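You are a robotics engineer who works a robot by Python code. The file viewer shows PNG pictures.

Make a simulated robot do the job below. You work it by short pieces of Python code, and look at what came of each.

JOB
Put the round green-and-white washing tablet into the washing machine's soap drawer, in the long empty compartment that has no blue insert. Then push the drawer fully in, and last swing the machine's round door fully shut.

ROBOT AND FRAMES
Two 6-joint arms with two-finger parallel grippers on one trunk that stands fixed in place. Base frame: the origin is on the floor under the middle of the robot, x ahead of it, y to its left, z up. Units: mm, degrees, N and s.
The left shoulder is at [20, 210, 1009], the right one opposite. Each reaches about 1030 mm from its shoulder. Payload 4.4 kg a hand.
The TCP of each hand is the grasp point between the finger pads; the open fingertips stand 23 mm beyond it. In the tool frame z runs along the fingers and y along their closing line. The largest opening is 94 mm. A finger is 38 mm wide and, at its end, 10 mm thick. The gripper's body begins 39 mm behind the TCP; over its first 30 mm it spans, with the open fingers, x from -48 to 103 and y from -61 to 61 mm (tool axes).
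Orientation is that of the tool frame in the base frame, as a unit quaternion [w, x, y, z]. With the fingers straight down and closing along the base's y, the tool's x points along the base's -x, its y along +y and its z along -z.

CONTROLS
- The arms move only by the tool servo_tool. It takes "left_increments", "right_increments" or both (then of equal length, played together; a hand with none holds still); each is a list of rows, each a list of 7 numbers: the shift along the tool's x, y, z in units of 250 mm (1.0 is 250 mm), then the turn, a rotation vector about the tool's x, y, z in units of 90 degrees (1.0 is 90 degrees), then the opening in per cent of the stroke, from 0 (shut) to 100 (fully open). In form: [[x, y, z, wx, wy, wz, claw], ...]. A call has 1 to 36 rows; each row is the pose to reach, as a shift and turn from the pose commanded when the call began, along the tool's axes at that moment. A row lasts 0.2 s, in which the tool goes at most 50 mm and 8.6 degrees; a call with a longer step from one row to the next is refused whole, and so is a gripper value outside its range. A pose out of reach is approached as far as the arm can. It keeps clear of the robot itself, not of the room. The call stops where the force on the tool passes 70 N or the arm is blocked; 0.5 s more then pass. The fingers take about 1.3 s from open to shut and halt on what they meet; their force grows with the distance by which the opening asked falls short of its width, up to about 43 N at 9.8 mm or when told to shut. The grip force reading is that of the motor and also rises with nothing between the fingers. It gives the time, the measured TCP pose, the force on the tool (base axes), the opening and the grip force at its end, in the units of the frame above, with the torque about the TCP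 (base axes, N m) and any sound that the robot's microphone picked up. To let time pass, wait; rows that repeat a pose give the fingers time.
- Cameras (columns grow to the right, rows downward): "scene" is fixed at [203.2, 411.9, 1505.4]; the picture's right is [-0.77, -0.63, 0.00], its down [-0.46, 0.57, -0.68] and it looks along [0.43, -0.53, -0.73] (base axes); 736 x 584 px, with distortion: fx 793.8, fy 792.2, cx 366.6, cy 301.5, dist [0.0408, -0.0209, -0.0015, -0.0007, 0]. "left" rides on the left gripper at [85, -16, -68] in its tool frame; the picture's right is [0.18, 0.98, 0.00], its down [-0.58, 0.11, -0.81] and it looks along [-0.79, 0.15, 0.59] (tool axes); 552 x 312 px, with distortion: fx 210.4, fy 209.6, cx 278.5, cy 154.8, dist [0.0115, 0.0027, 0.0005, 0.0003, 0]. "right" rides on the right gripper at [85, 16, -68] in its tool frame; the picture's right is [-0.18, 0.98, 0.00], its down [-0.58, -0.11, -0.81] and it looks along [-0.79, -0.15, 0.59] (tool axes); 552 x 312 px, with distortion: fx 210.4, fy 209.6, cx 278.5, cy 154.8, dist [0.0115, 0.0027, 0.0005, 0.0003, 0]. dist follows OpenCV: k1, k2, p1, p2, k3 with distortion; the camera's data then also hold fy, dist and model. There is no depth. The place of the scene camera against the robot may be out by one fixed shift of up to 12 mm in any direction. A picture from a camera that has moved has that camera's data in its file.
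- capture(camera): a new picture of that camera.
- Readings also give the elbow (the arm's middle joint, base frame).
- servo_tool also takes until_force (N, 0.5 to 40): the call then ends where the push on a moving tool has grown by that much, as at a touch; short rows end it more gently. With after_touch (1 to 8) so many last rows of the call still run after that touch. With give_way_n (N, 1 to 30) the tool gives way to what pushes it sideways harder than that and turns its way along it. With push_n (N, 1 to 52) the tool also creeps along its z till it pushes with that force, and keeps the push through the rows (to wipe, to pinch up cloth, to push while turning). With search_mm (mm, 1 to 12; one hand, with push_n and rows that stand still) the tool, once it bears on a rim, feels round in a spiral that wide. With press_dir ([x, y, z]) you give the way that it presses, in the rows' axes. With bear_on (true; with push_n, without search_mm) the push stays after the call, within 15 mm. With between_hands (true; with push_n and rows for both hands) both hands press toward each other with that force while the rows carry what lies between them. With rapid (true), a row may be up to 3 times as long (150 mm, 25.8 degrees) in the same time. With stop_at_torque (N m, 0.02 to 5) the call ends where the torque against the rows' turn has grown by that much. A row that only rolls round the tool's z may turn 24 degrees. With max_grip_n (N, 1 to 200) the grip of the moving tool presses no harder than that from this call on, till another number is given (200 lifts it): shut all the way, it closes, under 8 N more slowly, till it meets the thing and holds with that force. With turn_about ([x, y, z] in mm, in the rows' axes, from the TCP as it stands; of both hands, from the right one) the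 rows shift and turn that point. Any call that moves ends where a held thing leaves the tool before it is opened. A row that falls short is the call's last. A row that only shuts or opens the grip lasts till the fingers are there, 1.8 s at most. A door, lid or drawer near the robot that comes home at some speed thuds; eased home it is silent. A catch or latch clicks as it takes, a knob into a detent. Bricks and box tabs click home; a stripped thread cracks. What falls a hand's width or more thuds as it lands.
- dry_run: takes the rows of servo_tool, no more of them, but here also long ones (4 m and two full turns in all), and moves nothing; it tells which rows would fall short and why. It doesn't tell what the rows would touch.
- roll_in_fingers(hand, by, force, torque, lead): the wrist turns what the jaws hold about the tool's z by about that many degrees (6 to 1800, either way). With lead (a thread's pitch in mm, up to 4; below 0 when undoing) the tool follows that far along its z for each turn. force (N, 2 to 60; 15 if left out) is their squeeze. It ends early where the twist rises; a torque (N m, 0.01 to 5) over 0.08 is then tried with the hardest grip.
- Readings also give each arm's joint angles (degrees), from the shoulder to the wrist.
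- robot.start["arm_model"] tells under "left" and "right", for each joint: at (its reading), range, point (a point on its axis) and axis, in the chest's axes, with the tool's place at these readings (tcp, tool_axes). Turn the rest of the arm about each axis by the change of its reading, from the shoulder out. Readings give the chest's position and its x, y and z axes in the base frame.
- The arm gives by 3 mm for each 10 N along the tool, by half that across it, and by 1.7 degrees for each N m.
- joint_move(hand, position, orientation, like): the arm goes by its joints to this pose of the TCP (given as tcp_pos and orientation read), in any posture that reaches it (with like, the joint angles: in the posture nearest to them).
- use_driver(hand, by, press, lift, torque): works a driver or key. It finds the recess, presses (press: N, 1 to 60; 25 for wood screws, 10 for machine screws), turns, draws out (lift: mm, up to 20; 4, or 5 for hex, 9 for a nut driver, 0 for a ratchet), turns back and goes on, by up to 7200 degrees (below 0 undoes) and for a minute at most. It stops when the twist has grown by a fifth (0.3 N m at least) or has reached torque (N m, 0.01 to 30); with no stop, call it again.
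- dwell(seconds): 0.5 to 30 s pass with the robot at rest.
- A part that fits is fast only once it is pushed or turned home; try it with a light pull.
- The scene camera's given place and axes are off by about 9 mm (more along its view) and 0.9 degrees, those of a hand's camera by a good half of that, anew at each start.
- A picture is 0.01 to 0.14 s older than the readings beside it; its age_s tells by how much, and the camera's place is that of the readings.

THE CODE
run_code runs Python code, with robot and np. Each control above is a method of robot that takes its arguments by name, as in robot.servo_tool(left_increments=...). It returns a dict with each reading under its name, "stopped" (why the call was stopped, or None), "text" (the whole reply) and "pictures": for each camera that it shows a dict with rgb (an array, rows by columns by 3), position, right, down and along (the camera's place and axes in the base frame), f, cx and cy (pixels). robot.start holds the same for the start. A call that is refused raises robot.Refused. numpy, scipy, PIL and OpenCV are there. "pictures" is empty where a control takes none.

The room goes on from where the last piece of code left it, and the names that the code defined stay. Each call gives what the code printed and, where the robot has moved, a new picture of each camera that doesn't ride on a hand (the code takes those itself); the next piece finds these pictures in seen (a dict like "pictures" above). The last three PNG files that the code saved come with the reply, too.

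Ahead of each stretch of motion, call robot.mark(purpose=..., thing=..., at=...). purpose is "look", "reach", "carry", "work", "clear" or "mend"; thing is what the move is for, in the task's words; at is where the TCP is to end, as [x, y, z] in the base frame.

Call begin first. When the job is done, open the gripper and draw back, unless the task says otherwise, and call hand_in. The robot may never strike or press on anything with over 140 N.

Request:
begin()

```text
The code runs in /workdir/runs/start0.
t: 0.0
left_tcp_pos: [627.2, 111.9, 1138.8]
left_orientation: [0.0, 0.121, 0.993, -0.001]
left_contact_force: [-0.7, -0.4, -0.3]
left_ft_torque: [0.01, 0.0, 0.03]
left_width: 94.3
left_grip_force: 0.1
left_joint angles: [-23.9, 31.6, 0.0, 87.3, -19.4, 70.6, 18.0]
left_elbow: [277.3, 231.9, 1401.8]
right_tcp_pos: [645.6, -396.7, 1102.8]
right_orientation: [0.0, 0.12, 0.993, 0.0]
right_contact_force: [0.6, -0.4, 0.2]
right_ft_torque: [0.0, 0.02, 0.01]
right_width: 93.8
right_grip_force: 0.0
right_joint angles: [1.5, 28.4, 0.0, 83.0, -21.5, 69.4, 20.2]
right_elbow: [280.2, -352.0, 1375.4]
chest position: [-0.1, -0.1, 1008.5]
chest axes: [[1.0, 0.0, 0.0], [0.0, 1.0, 0.0], [0.0, 0.0, 1.0]]
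at 0 s; pictures: scene
```

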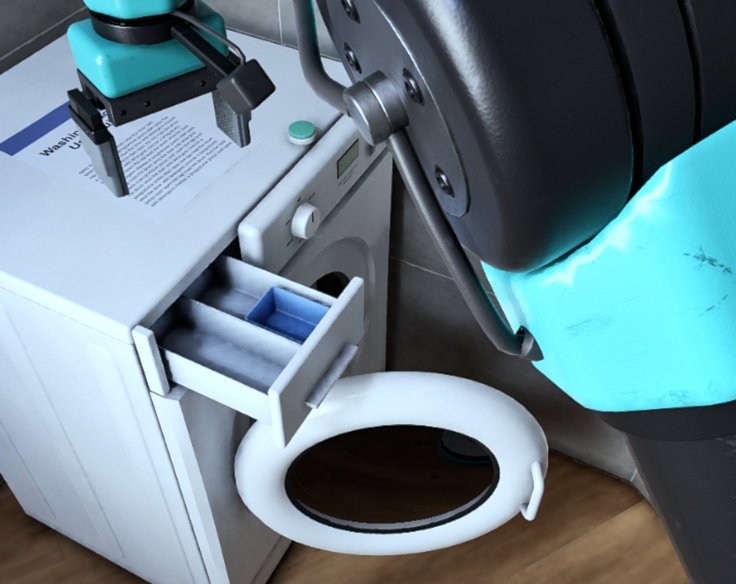

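```python
from PIL import Image
import cv2, json
print(robot.start.keys())
print(robot.start['text'])
print(robot.start['arm_model'])
def save(p,name,scale=2):
    im=Image.fromarray(p['rgb'])
    im=im.resize((im.width*scale,im.height*scale),Image.LANCZOS)
    im.save(name)
P={}
for c in ['scene','left','right']:
    r=robot.capture(camera=c)
    p=r['pictures'][c]
    P[c]=p
    print(c,{k:v for k,v in p.items() if k!='rgb'})
    save(p,c+'0.png',2)
print([m for m in dir(robot) if not m.startswith('_')])
```

```text
dict_keys(['stopped', 'text', 't', 'left_tcp_pos', 'left_orientation', 'left_contact_force', 'left_ft_torque', 'left_width', 'left_grip_force', 'left_joint angles', 'left_elbow', 'right_tcp_pos', 'right_orientation', 'right_contact_force', 'right_ft_torque', 'right_width', 'right_grip_force', 'right_joint angles', 'right_elbow', 'chest position', 'chest axes', 'pictures', 'arm_model'])
t: 0.0
left_tcp_pos: [627.2, 111.9, 1138.8]
left_orientation: [0.0, 0.121, 0.993, -0.001]
left_contact_force: [-0.7, -0.4, -0.3]
left_ft_torque: [0.01, 0.0, 0.03]
left_width: 94.3
left_grip_force: 0.1
left_joint angles: [-23.9, 31.6, 0.0, 87.3, -19.4, 70.6, 18.0]
left_elbow: [277.3, 231.9, 1401.8]
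right_tcp_pos: [645.6, -396.7, 1102.8]
right_orientation: [0.0, 0.12, 0.993, 0.0]
right_contact_force: [0.6, -0.4, 0.2]
right_ft_torque: [0.0, 0.02, 0.01]
right_width: 93.8
right_grip_force: 0.0
right_joint angles: [1.5, 28.4, 0.0, 83.0, -21.5, 69.4, 20.2]
right_elbow: [280.2, -352.0, 1375.4]
chest position: [-0.1, -0.1, 1008.5]
chest axes: [[1.0, 0.0, 0.0], [0.0, 1.0, 0.0], [0.0, 0.0, 1.0]]
{'left': {'at': [-23.88, 31.6, 0.0, 87.32, -19.39, 70.56, 18.02], 'range': [[-129.0, 129.0], [-84.0, 118.0], [0.0, 0.0], [2.0, 147.0], [-164.0, 164.0], [-115.0, 115.0], [-172.0, 172.0]], 'point': [[20.0, 148.4, -167.7], [20.0, 209.6, 0.0], [87.2, 222.6, 122.4], [276.0, 232.4, 392.8], [389.0, 178.1, 389.8], [627.9, 112.4, 306.0], [627.9, 112.4, 236.0]], 'axis': [[0.0, 0.3429, 0.9394], [0.4048, 0.859, -0.3136], [0.0, 0.0, 0.0], [0.4048, 0.859, -0.3136], [-0.8004, 0.4986, 0.3327], [0.5286, 0.8489, -0.0006], [0.0001, 0.0006, 1.0]], 'slides': [False, False, False, False, False, False, False], 'tcp': [627.9, 112.3, 129.0], 'tool_axes': [[-0.9708, 0.2401, 0.0], [0.2401, 0.9708, -0.0006], [-0.0001, -0.0006, -1.0]]}, 'right': {'at': [1.48, 28.37, 0.0, 83.05, -21.48, 69.43, 20.16], 'range': [[-129.0, 129.0], [-84.0, 118.0], [0.0, 0.0], [2.0, 147.0], [-164.0, 164.0], [-115.0, 115.0], [-172.0, 172.0]], 'point': [[20.0, -148.4, -167.7], [20.0, -209.6, 0.0], [86.6, -253.6, 115.4], [278.2, -350.3, 365.9], [403.5, -351.6, 360.0], [645.6, -396.0, 271.5], [645.6, -396.0, 201.5]], 'axis': [[0.0, 0.3429, -0.9394], [0.0259, 0.9391, 0.3428], [0.0, 0.0, 0.0], [0.0259, 0.9391, 0.3428], [0.9307, 0.1026, -0.3513], [-0.1096, 0.994, -0.0001], [0.0, -0.0001, -1.0]], 'slides': [False, False, False, False, False, False, False], 'tcp': [645.6, -396.0, 94.5], 'tool_axes': [[-0.9708, 0.2398, -0.0001], [0.2398, 0.9708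, 0.0], [0.0, -0.0001, -1.0]]}}
scene {'position': array([ 203.2,  411.9, 1505.4]), 'right': array([-0.7747, -0.6324,  0.    ]), 'down': array([-0.4639,  0.5683, -0.6796]), 'along': array([ 0.4297, -0.5264, -0.7336]), 'f': 793.8, 'cx': 366.6, 'cy': 301.5, 'fy': 792.2, 'dist': array([ 0.0408, -0.0209, -0.0015, -0.0007,  0.    ]), 'model': 'radial', 'age_s': 0.073}
left {'position': array([ 540.5,  116.3, 1206. ]), 'right': array([ 0.0579,  0.9984, -0.0017]), 'down': array([ 0.5909, -0.0329,  0.806 ]), 'along': array([ 0.8046, -0.0477, -0.5919]), 'f': 210.4, 'cx': 278.5, 'cy': 154.8, 'fy': 209.6, 'dist': array([0.0115, 0.0027, 0.0005, 0.0003, 0.    ]), 'model': 'radial', 'age_s': 0.023}
right {'position': array([ 565.7, -359.5, 1170.8]), 'right': array([ 4.154e-01,  9.097e-01, -4.000e-04]), 'down': array([ 0.5381, -0.2453,  0.8063]), 'along': array([ 0.7334, -0.3352, -0.5914]), 'f': 210.4, 'cx': 278.5, 'cy': 154.8, 'fy': 209.6, 'dist': array([0.0115, 0.0027, 0.0005, 0.0003, 0.    ]), 'model': 'radial', 'age_s': 0.041}
['Refused', 'start']
at 0 s; pictures: scene0.png, left0.png, right0.png
```

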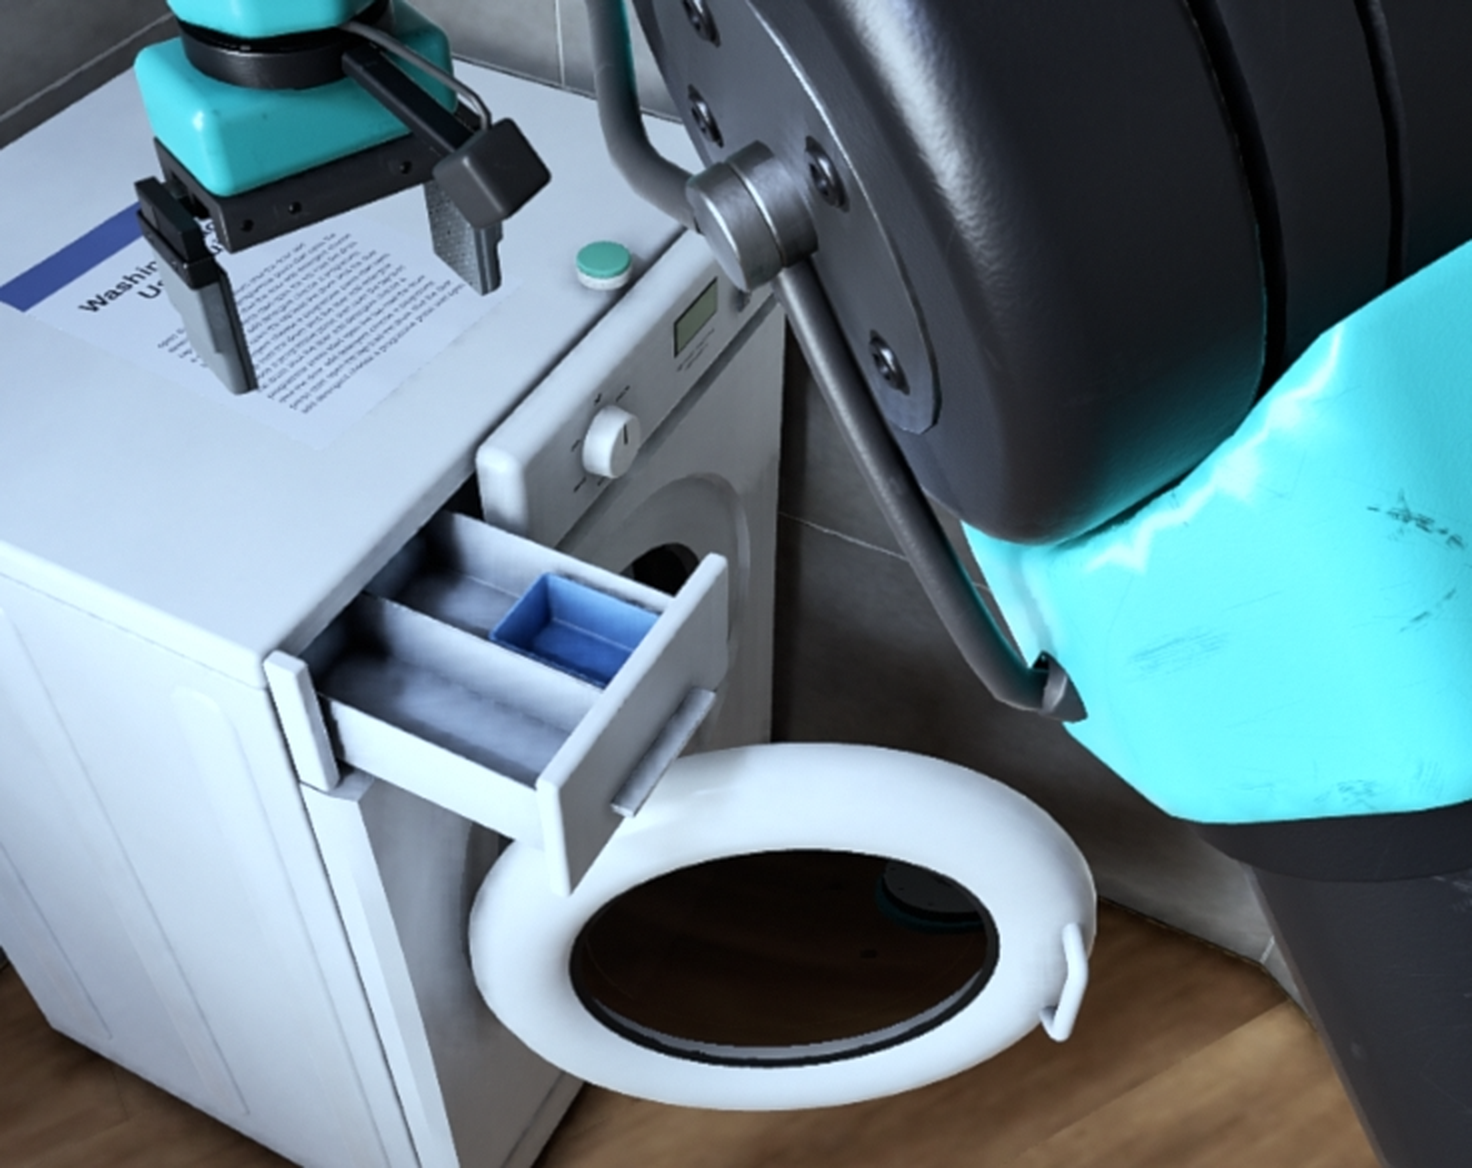

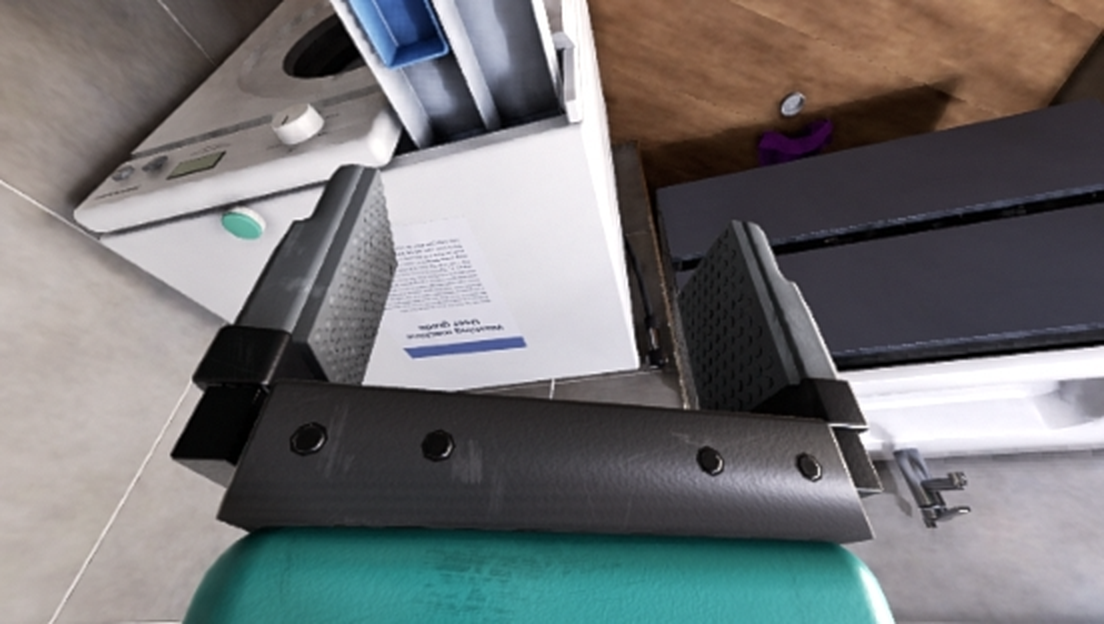

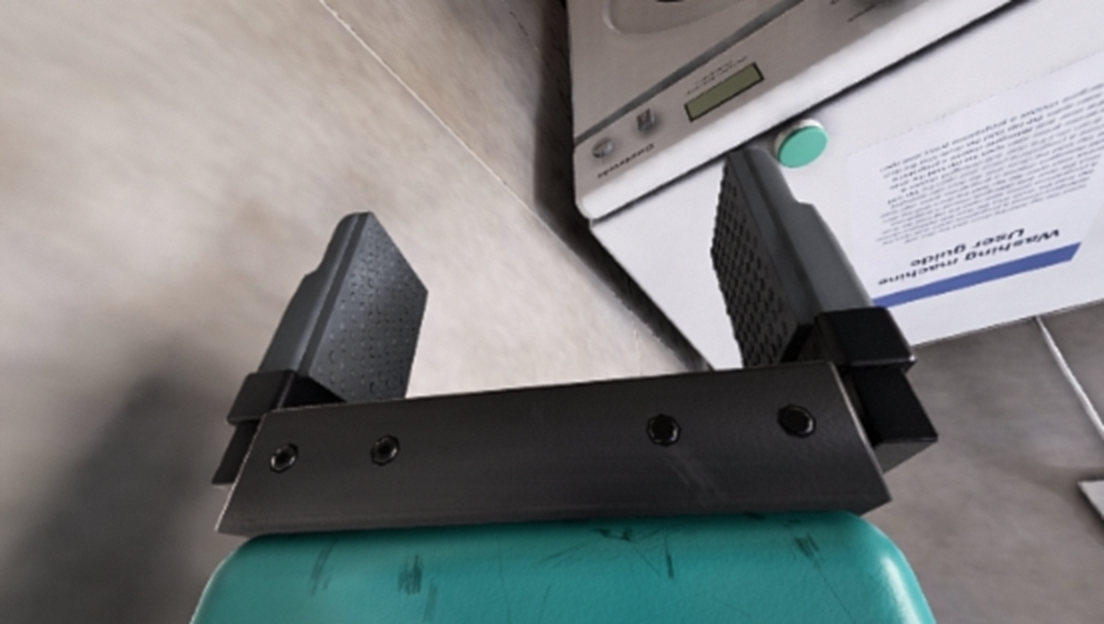

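```python
from PIL import ImageDraw
from scipy.spatial.transform import Rotation as Rot
def K(p): return np.array([[p['f'],0,p['cx']],[0,p['fy'],p['cy']],[0,0,1.]])
def Rc(p): return np.array([p['right'],p['down'],p['along']]).T
def ray(p,uv):
    n=cv2.undistortPoints(np.array([[uv]],float),K(p),np.array(p['dist'],float))[0,0]
    d=Rc(p)@np.array([n[0],n[1],1.]); return np.array(p['position'],float),d/np.linalg.norm(d)
def proj(p,X):
    X=np.atleast_2d(np.array(X,float)); Xc=(X-p['position'])@Rc(p)
    uv,_=cv2.projectPoints(Xc,np.zeros(3),np.zeros(3),K(p),np.array(p['dist'],float)); return uv[:,0]
def tri(*obs):
    A=np.zeros((3,3));b=np.zeros(3);rs=[]
    for p,uv in obs:
        o,d=ray(p,uv);M=np.eye(3)-np.outer(d,d);A+=M;b+=M@o;rs.append((o,M))
    X=np.linalg.solve(A,b); return X.round(1),[round(float(np.linalg.norm(M@(X-o))),1) for o,M in rs]
def onz(p,uv,z):
    o,d=ray(p,uv); return (o+d*(z-o[2])/d[2]).round(1)
def onplane(p,uv,P0,n):
    o,d=ray(p,uv); return (o+d*(np.dot(np.array(P0)-o,n))/np.dot(d,n)).round(1)
def crop(p,box,name,s=6,step=10,pts=None,gamma=1.0):
    x0,y0,x1,y1=box
    a=p['rgb'][y0:y1,x0:x1]
    if gamma!=1: a=(255*(a/255.)**gamma).astype(np.uint8)
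    im=Image.fromarray(a).resize(((x1-x0)*s,(y1-y0)*s),Image.BICUBIC)
    d=ImageDraw.Draw(im)
    for x in range((x0//step+1)*step,x1,step):
        X=(x-x0+.5)*s; d.line([(X,0),(X,8)],fill=(255,0,0)); d.text((X+2,8),str(x),fill=(255,0,0))
        for y in range((y0//step+1)*step,y1,step):
            Y=(y-y0+.5)*s; d.ellipse([X-1,Y-1,X+1,Y+1],fill=(255,0,0))
    for y in range((y0//step+1)*step,y1,step):
        Y=(y-y0+.5)*s; d.line([(0,Y),(8,Y)],fill=(255,0,0)); d.text((9,Y-5),str(y),fill=(255,0,0))
    if pts is not None:
        for u,v in pts:
            X=(u-x0+.5)*s;Y=(v-y0+.5)*s
            d.ellipse([X-2,Y-2,X+2,Y+2],outline=(255,255,0),fill=(255,0,255))
    im.save(name)
crop(P['scene'],(120,200,380,460),'a.png',5)
crop(P['left'],(20,0,320,150),'b.png',5)
crop(P['scene'],(220,90,400,260),'c.png',6)
```

```text
at 0 s; pictures: a.png, b.png, c.png
```

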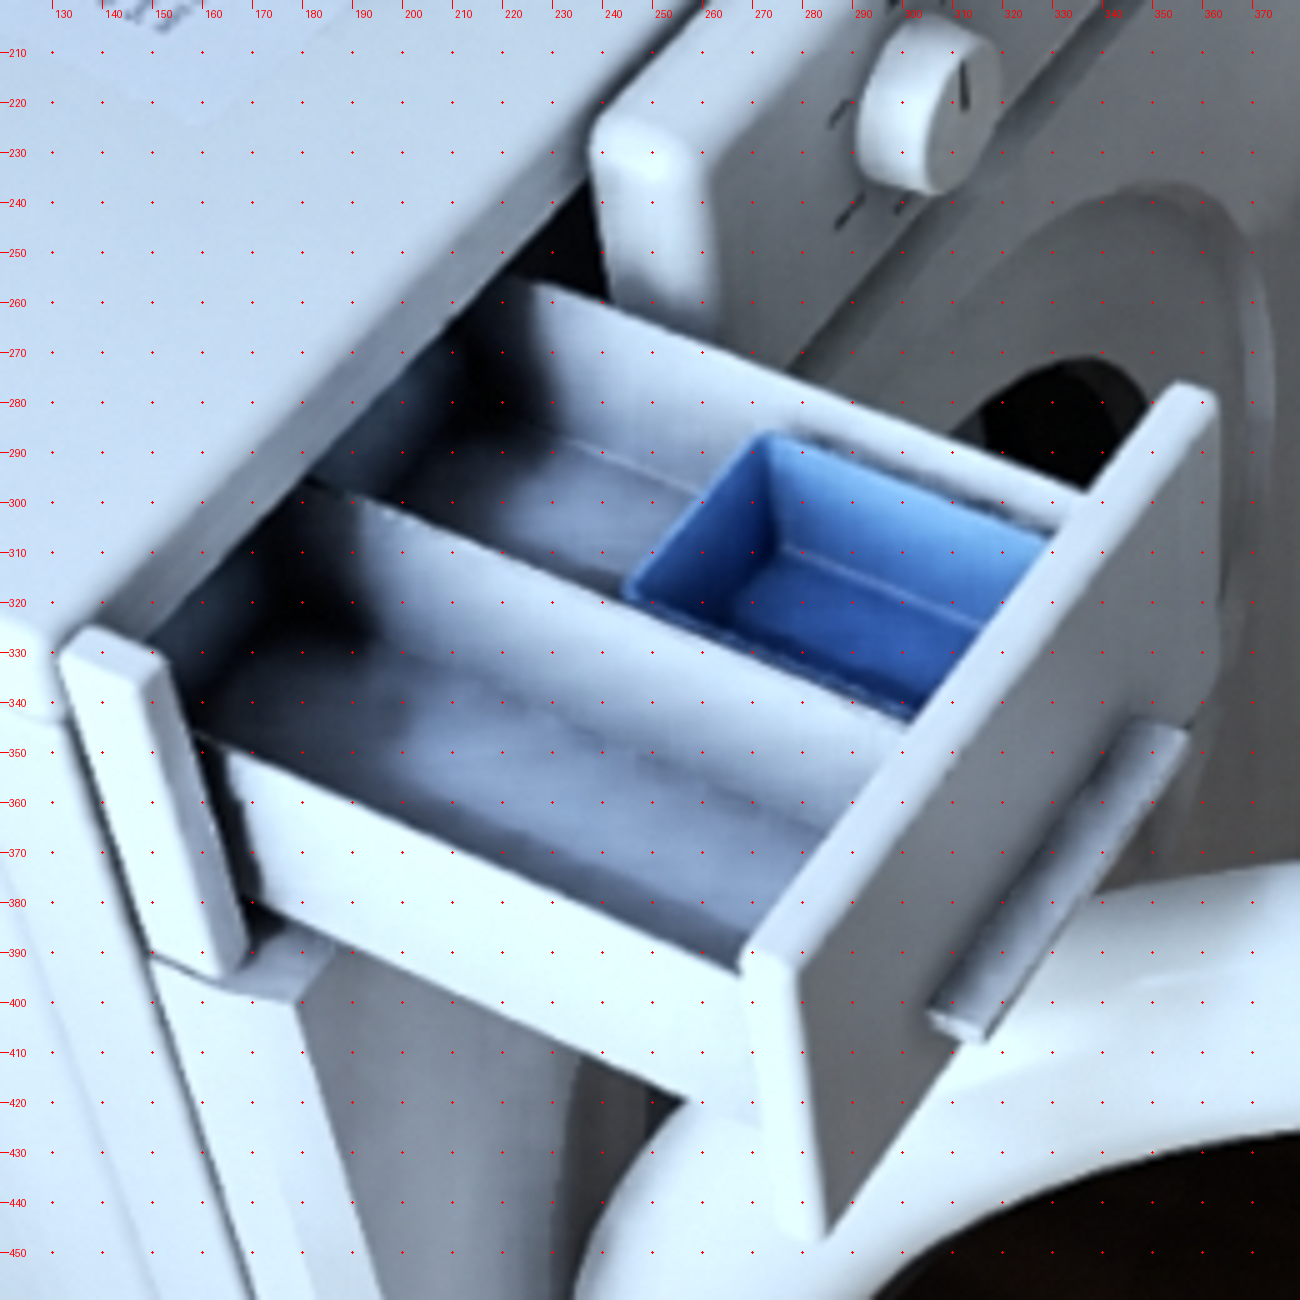

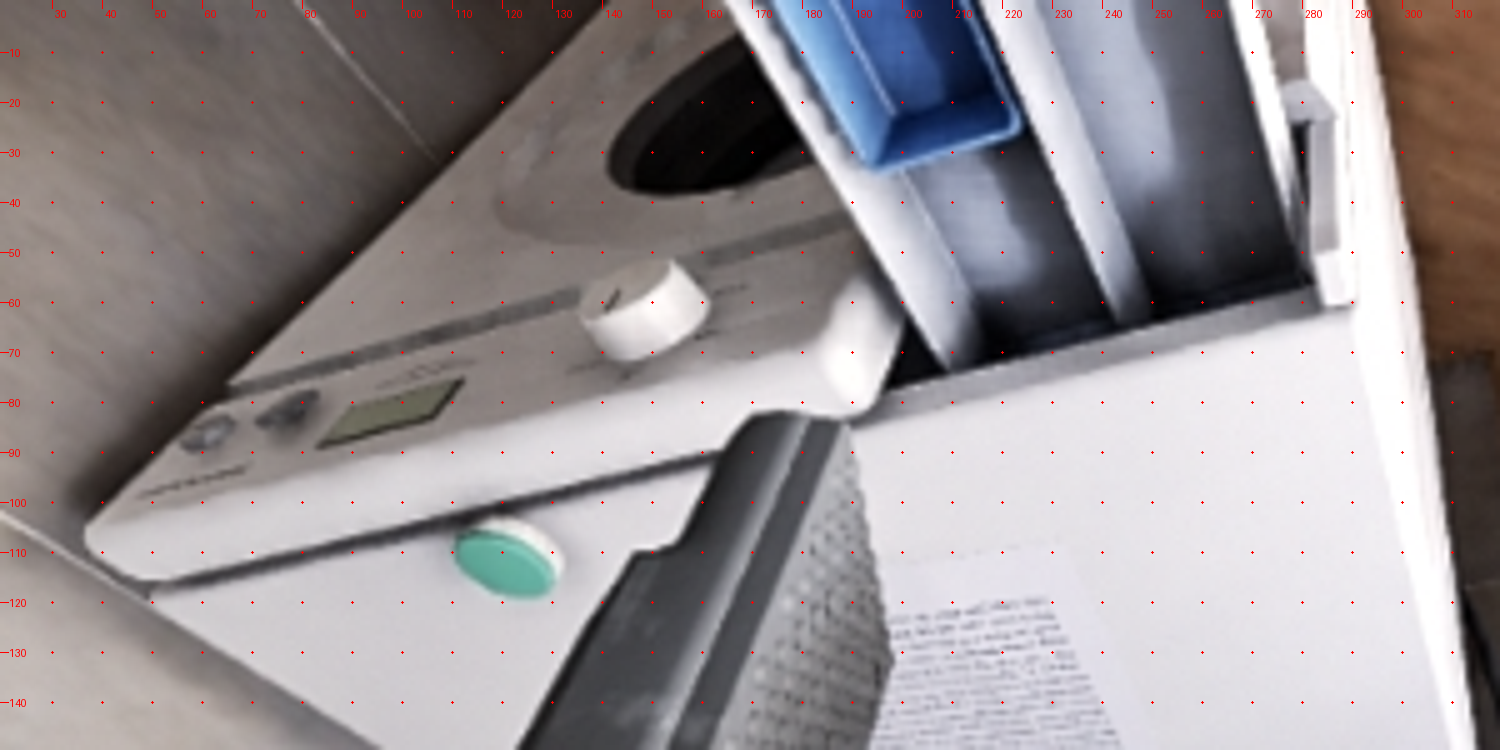

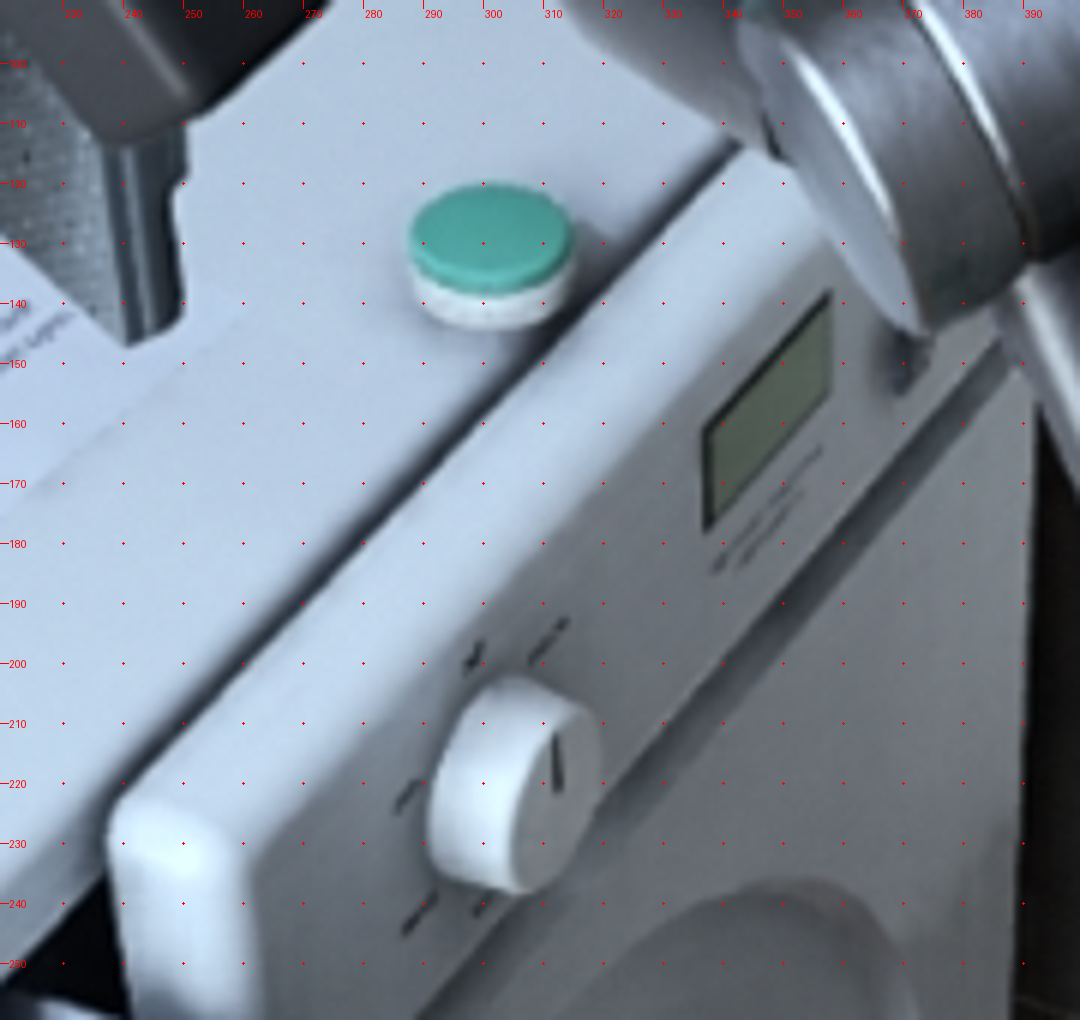

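```python
crop(P['right'],(270,0,552,190),'a.png',5)
crop(P['scene'],(210,350,570,584),'b.png',4)
crop(P['left'],(170,90,340,210),'c.png',7)
```

```text
at 0 s; pictures: a.png, b.png, c.png
```

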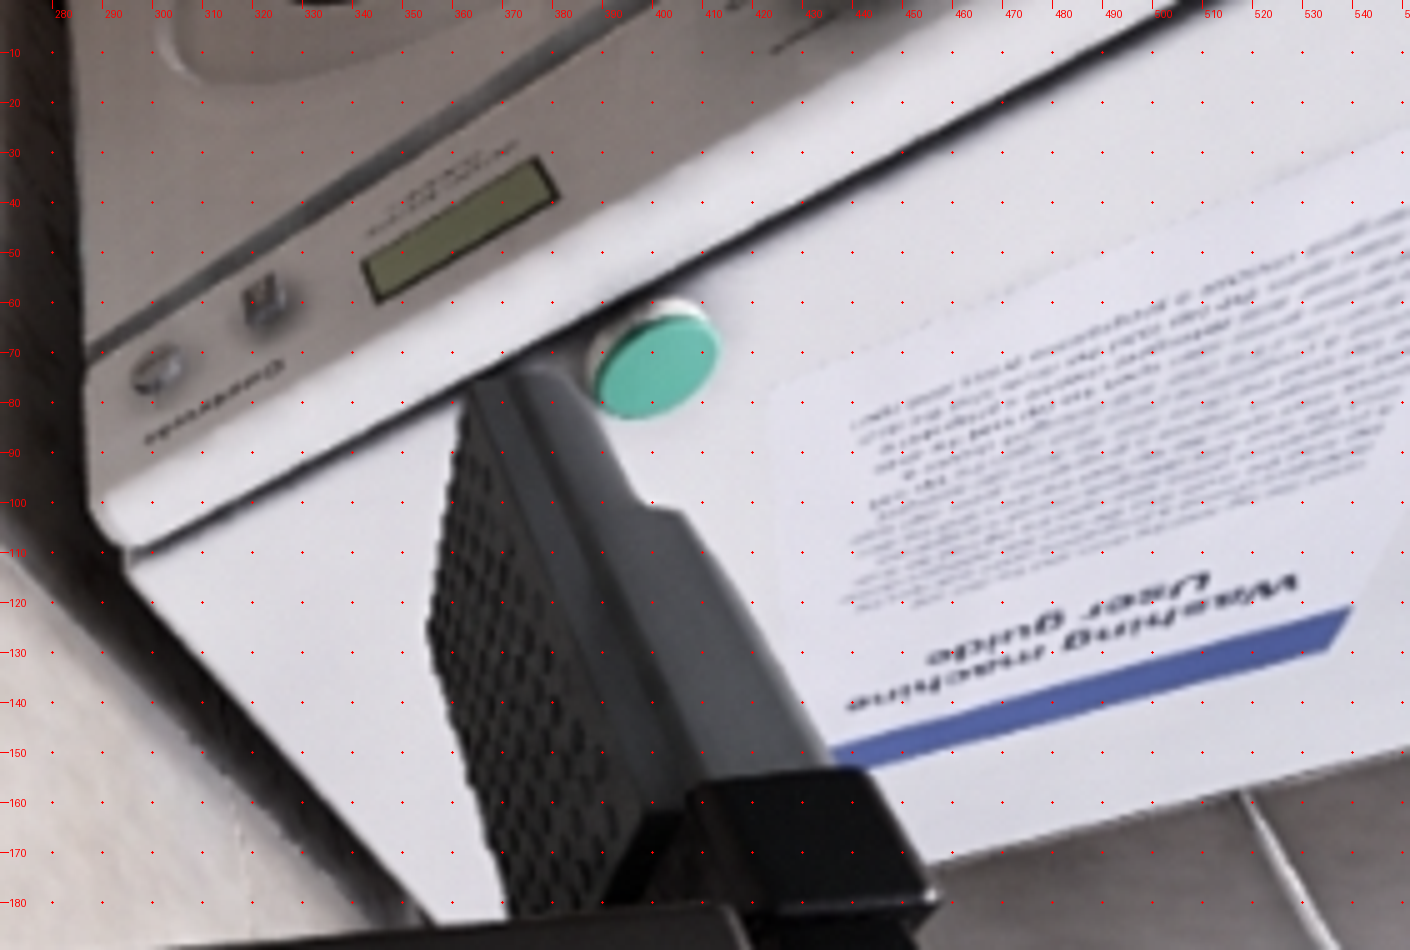

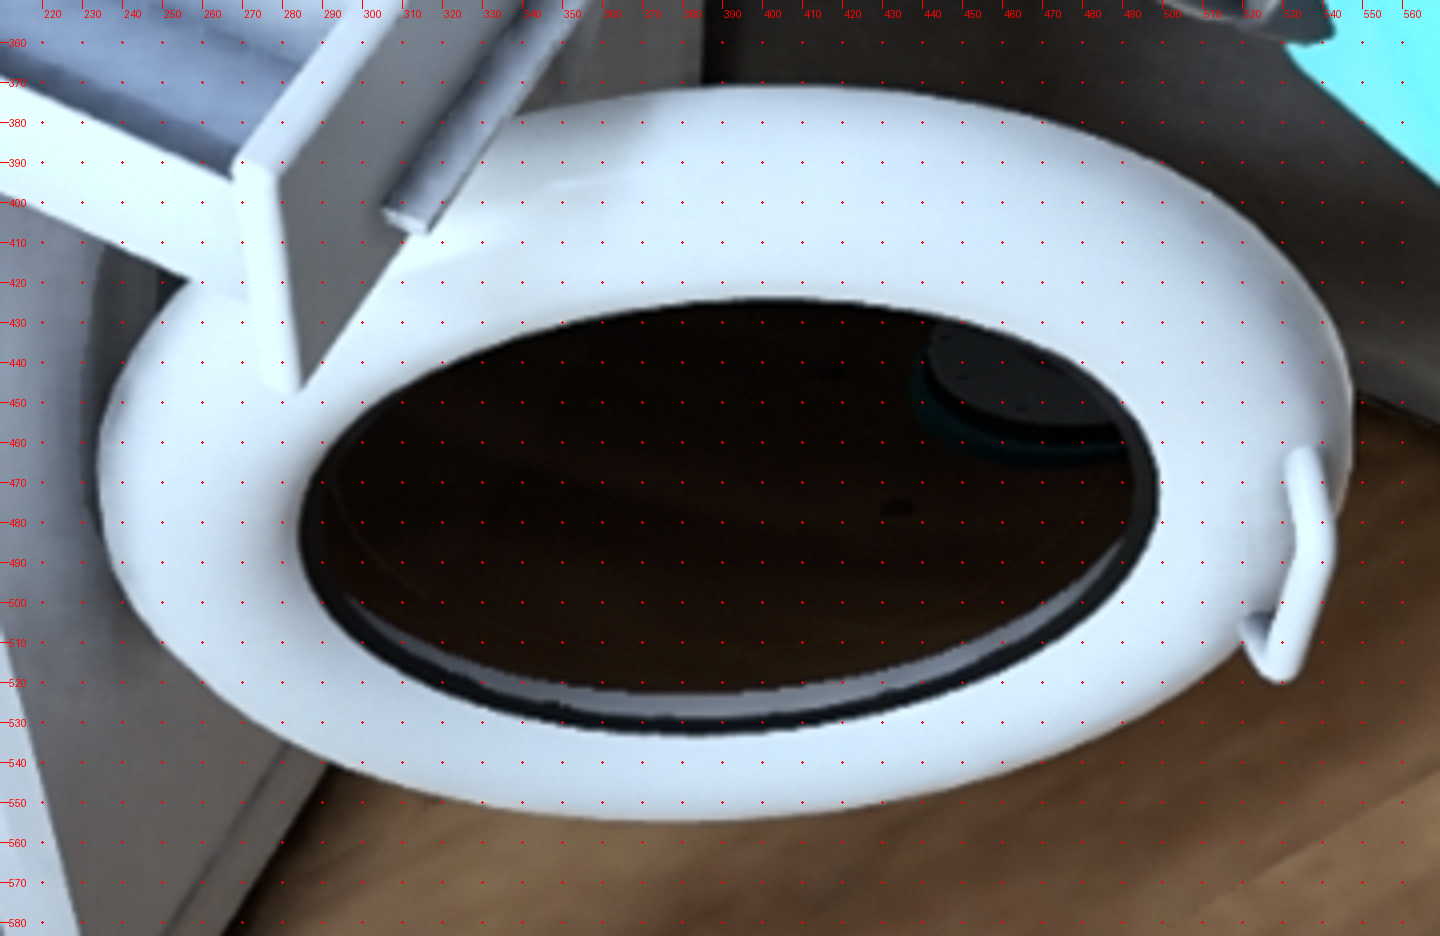

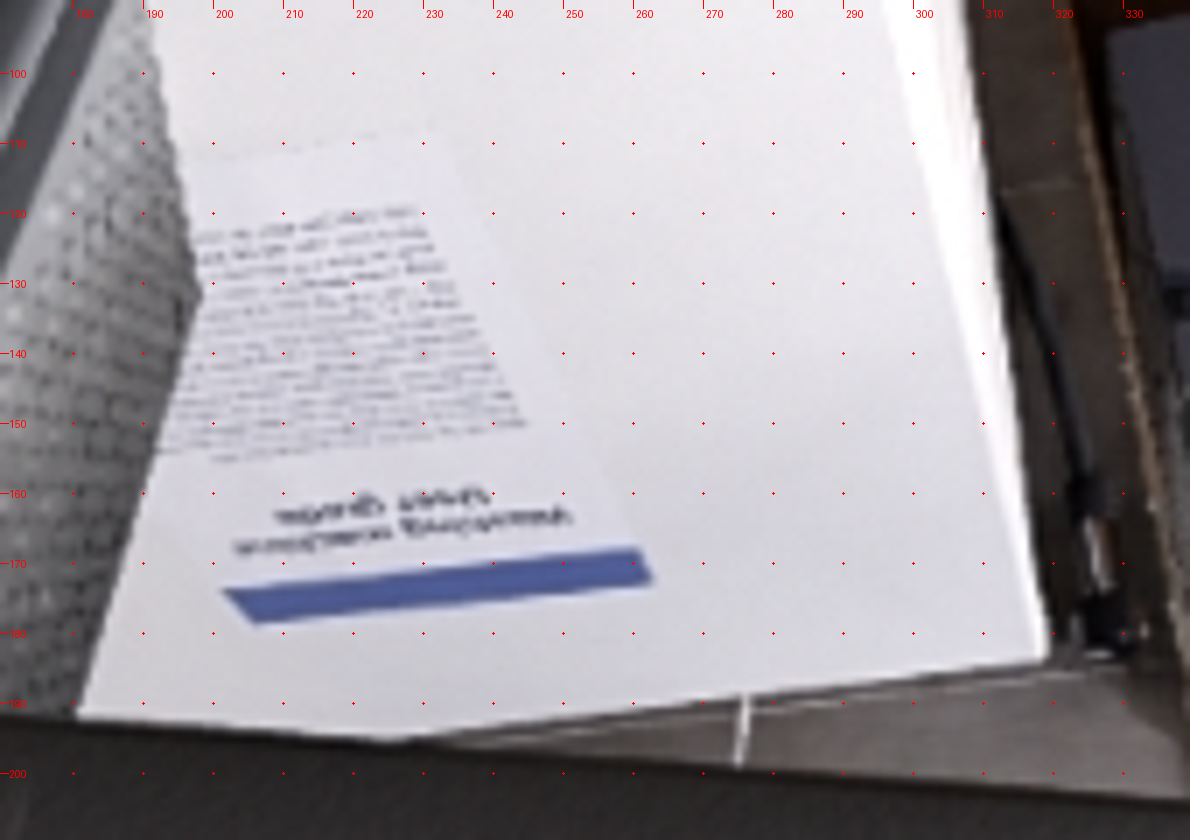

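```python
crop(P['scene'],(0,60,270,240),'a.png',5)
crop(P['scene'],(0,250,330,584),'b.png',4)
```

```text
at 0 s; pictures: a.png, b.png
```

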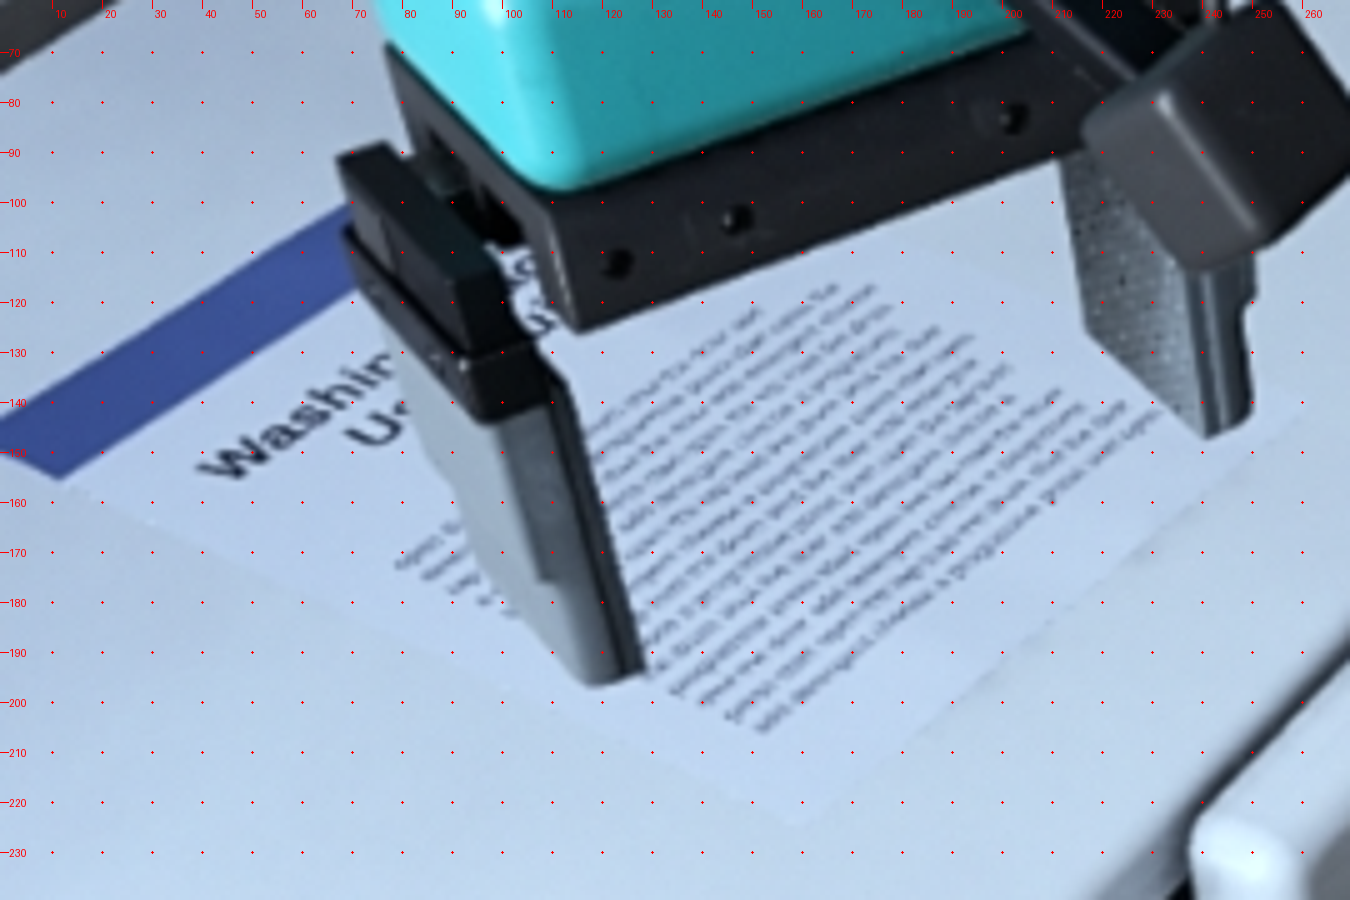

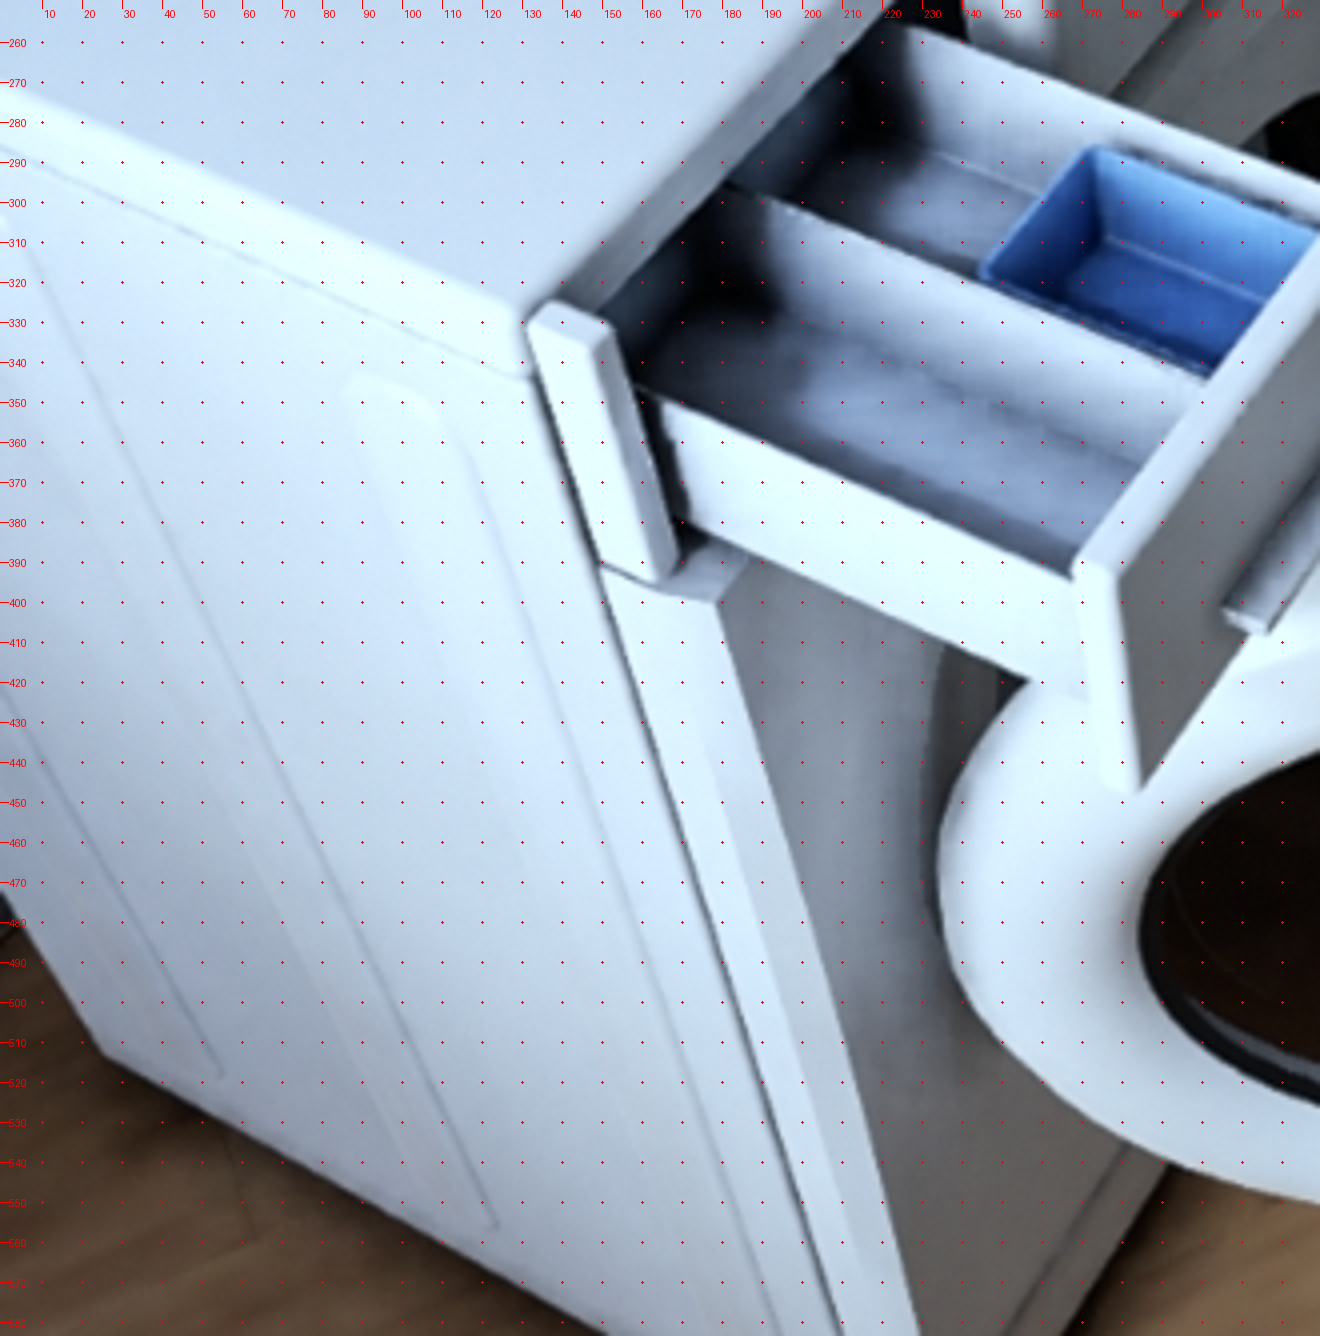

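```python
S,L,R_=P['scene'],P['left'],P['right']
obs={
'tab':{'scene':(301.3,128.5),'left':(120.7,112.5),'right':(400.7,73.2)},
'dispTL':{'scene':(336.3,161.0),'left':(106.5,83.7),'right':(381.8,38.8)},
'dispBL':{'scene':(336.8,178.7),'left':(112.7,74.8),'right':(377.0,30.3)},
'dispTR':{'scene':(358.0,137.5),'left':(82.5,89.5),'right':(344.8,60.6)},
'dispBR':{'scene':(358.2,154.8),'left':(89.2,81.0),'right':(341.4,52.0)},
'blueA':{'scene':(272.3,286.0),'left':(194.0,33.5)},
'blueB':{'scene':(244.3,318.3),'left':(224.0,25.3)},
'stripe1':{'scene':(11.3,155.6),'left':(261.0,167.6),'right':(540.2,120.6)},
'stripe2':{'left':(263.0,172.7),'right':(535.0,129.6)},
'W':{'scene':(38.5,152.5),'left':(251.5,164.2),'right':(529.5,117.5)},
'knobmark':{'scene':(312.3,216.5),'left':(142.0,59.7)},
'paperBL':{'scene':(159.5,225),'left':(232,107.5)},
'add':{'scene':(151.0,205),'left':(229.2,119.5)},
'post':{'scene':(149.0,333.5),'left':(286.0,56.0)},
}
for k,o in obs.items():
    print(k,tri(*[(P[c],uv) for c,uv in o.items()]))
    if len(o)==3:
        print('   LR',tri((L,o['left']),(R_,o['right'])),'SL',tri((L,o['left']),(S,o['scene'])),'SR',tri((S,o['scene']),(R_,o['right'])))
def quatR(q): return Rot.from_quat([q[1],q[2],q[3],q[0]]).as_matrix()
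st=robot.start
RL=quatR(st['left_orientation']);pL=np.array(st['left_tcp_pos'])
for t in [(19,47,23),(19,-47,23),(-19,-47,23),(19,57,23),(19,-57,23)]:
    X=pL+RL@np.array(t); print(t,proj(S,X).round(1),proj(L,X).round(1))
for n,a,b in [('scr1',(123,112.3),(404.5,233)),('scr2',(147,103.4),(355,230)),('scr3',(202.3,83),(218.5,222)),('tipR',(241,147.3),(189,84.5)),('tipR2',(217,126),(198.3,131.5)),('tipL',(128.8,193.8),(366,110))]:
    X,e=tri((S,a),(L,b)); print(n,(RL.T@(X-pL)).round(1),e)
```

```text
tab (array([ 850.4, -254.7,  849.1]), [13.9, 4.8, 9.6])
   LR (array([ 843.9, -256.7,  846.5]), [2.9, 2.9]) SL (array([ 736.7, -124.2,  978. ]), [1.9, 1.9]) SR (array([ 854.8, -254. ,  846.9]), [11.6, 11.6])
dispTL (array([ 800.9, -270.9,  809.4]), [13.5, 3.7, 10.3])
   LR (array([ 795.1, -273.4,  806.8]), [3.7, 3.7]) SL (array([ 742.4, -188.8,  894.6]), [0.2, 0.2]) SR (array([ 804.3, -270.4,  807. ]), [11.8, 11.8])
dispBL (array([ 800. , -270.5,  779. ]), [13.8, 4.4, 9.8])
   LR (array([ 794. , -273.3,  776.4]), [2.9, 2.9]) SL (array([ 743. , -190.3,  866.8]), [1.5, 1.5]) SR (array([ 803.9, -270. ,  776.2]), [11.7, 11.7])
dispTR (array([ 813.1, -333.8,  809.6]), [13.4, 4.1, 9.8])
   LR (array([ 807.1, -336.3,  807.4]), [3.2, 3.2]) SL (array([ 757.6, -248.9,  887.8]), [1.6, 1.6]) SR (array([ 817.4, -334. ,  806.3]), [11.4, 11.4])
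dispBR (array([ 812.6, -334.4,  779.1]), [13.7, 4.5, 9.7])
   LR (array([ 806.4, -337.2,  777.1]), [2.9, 2.9]) SL (array([ 755.6, -247.1,  863.7]), [0.2, 0.2]) SR (array([ 817.3, -334.6,  775.2]), [11.5, 11.5])
blueA (array([707. , -35.9, 816.6]), [6.7, 6.7])
blueB (array([702.6,  16.5, 805.3]), [7.2, 7.2])
stripe1 (array([1127. ,   28.5,  830.8]), [14.7, 6.8, 9.9])
   LR (array([1114.7,   25. ,  830.2]), [2.6, 2.6]) SL (array([1180.2,   13.6,  800.6]), [8.4, 8.4]) SR (array([1130.7,   31.8,  831.2]), [12.0, 12.0])
stripe2 (array([1146.9,   27.8,  830.6]), [2.3, 2.3])
W (array([1102. ,    1.6,  832.8]), [15.0, 7.2, 10.0])
   LR (array([1089.4,   -2.1,  832.6]), [2.7, 2.7]) SL (array([1164. ,  -18.6,  795.4]), [8.4, 8.4]) SR (array([1106.3,    5.2,  832.7]), [12.0, 12.0])
knobmark (array([ 721.9, -123.1,  861.5]), [4.1, 4.1])
paperBL (array([865.7,  -5.4, 837.8]), [9.8, 9.8])
add (array([903.4, -22.6, 837.4]), [9.5, 9.5])
post (array([746.4, 119.6, 835.6]), [4.3, 4.3])
(19, 47, 23) [[146.2 207.3]] [[370.8 105.1]]
(19, -47, 23) [[254.1 161.2]] [[191.1  77.1]]
(-19, -47, 23) [[229.8 138.4]] [[200.  130.3]]
(19, 57, 23) [[133.8 212.6]] [[387.6 107.6]]
(19, -57, 23) [[264.7 156.6]] [[168.9  73.5]]
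scr1 [ 11.5  43.3 -48.3] [5.2, 5.2]
scr2 [  9.   24.9 -47.3] [4.9, 4.9]
scr3 [-11.9 -27.2 -37.2] [2.1, 2.1]
tipR [ 33.7 -35.1  -4.4] [4.4, 4.4]
tipR2 [-24.5 -45.1  18.5] [6.8, 6.8]
tipL [ 8.3 50.6 21.9] [6.6, 6.6]
at 0 s; pictures: none, as the robot has not moved
```

```python
crop(P['left'],(130,60,440,220),'a.png',5,gamma=0.7)
crop(P['right'],(120,55,430,215),'b.png',5,gamma=0.7)
```

```text
at 0 s; pictures: a.png, b.png
```

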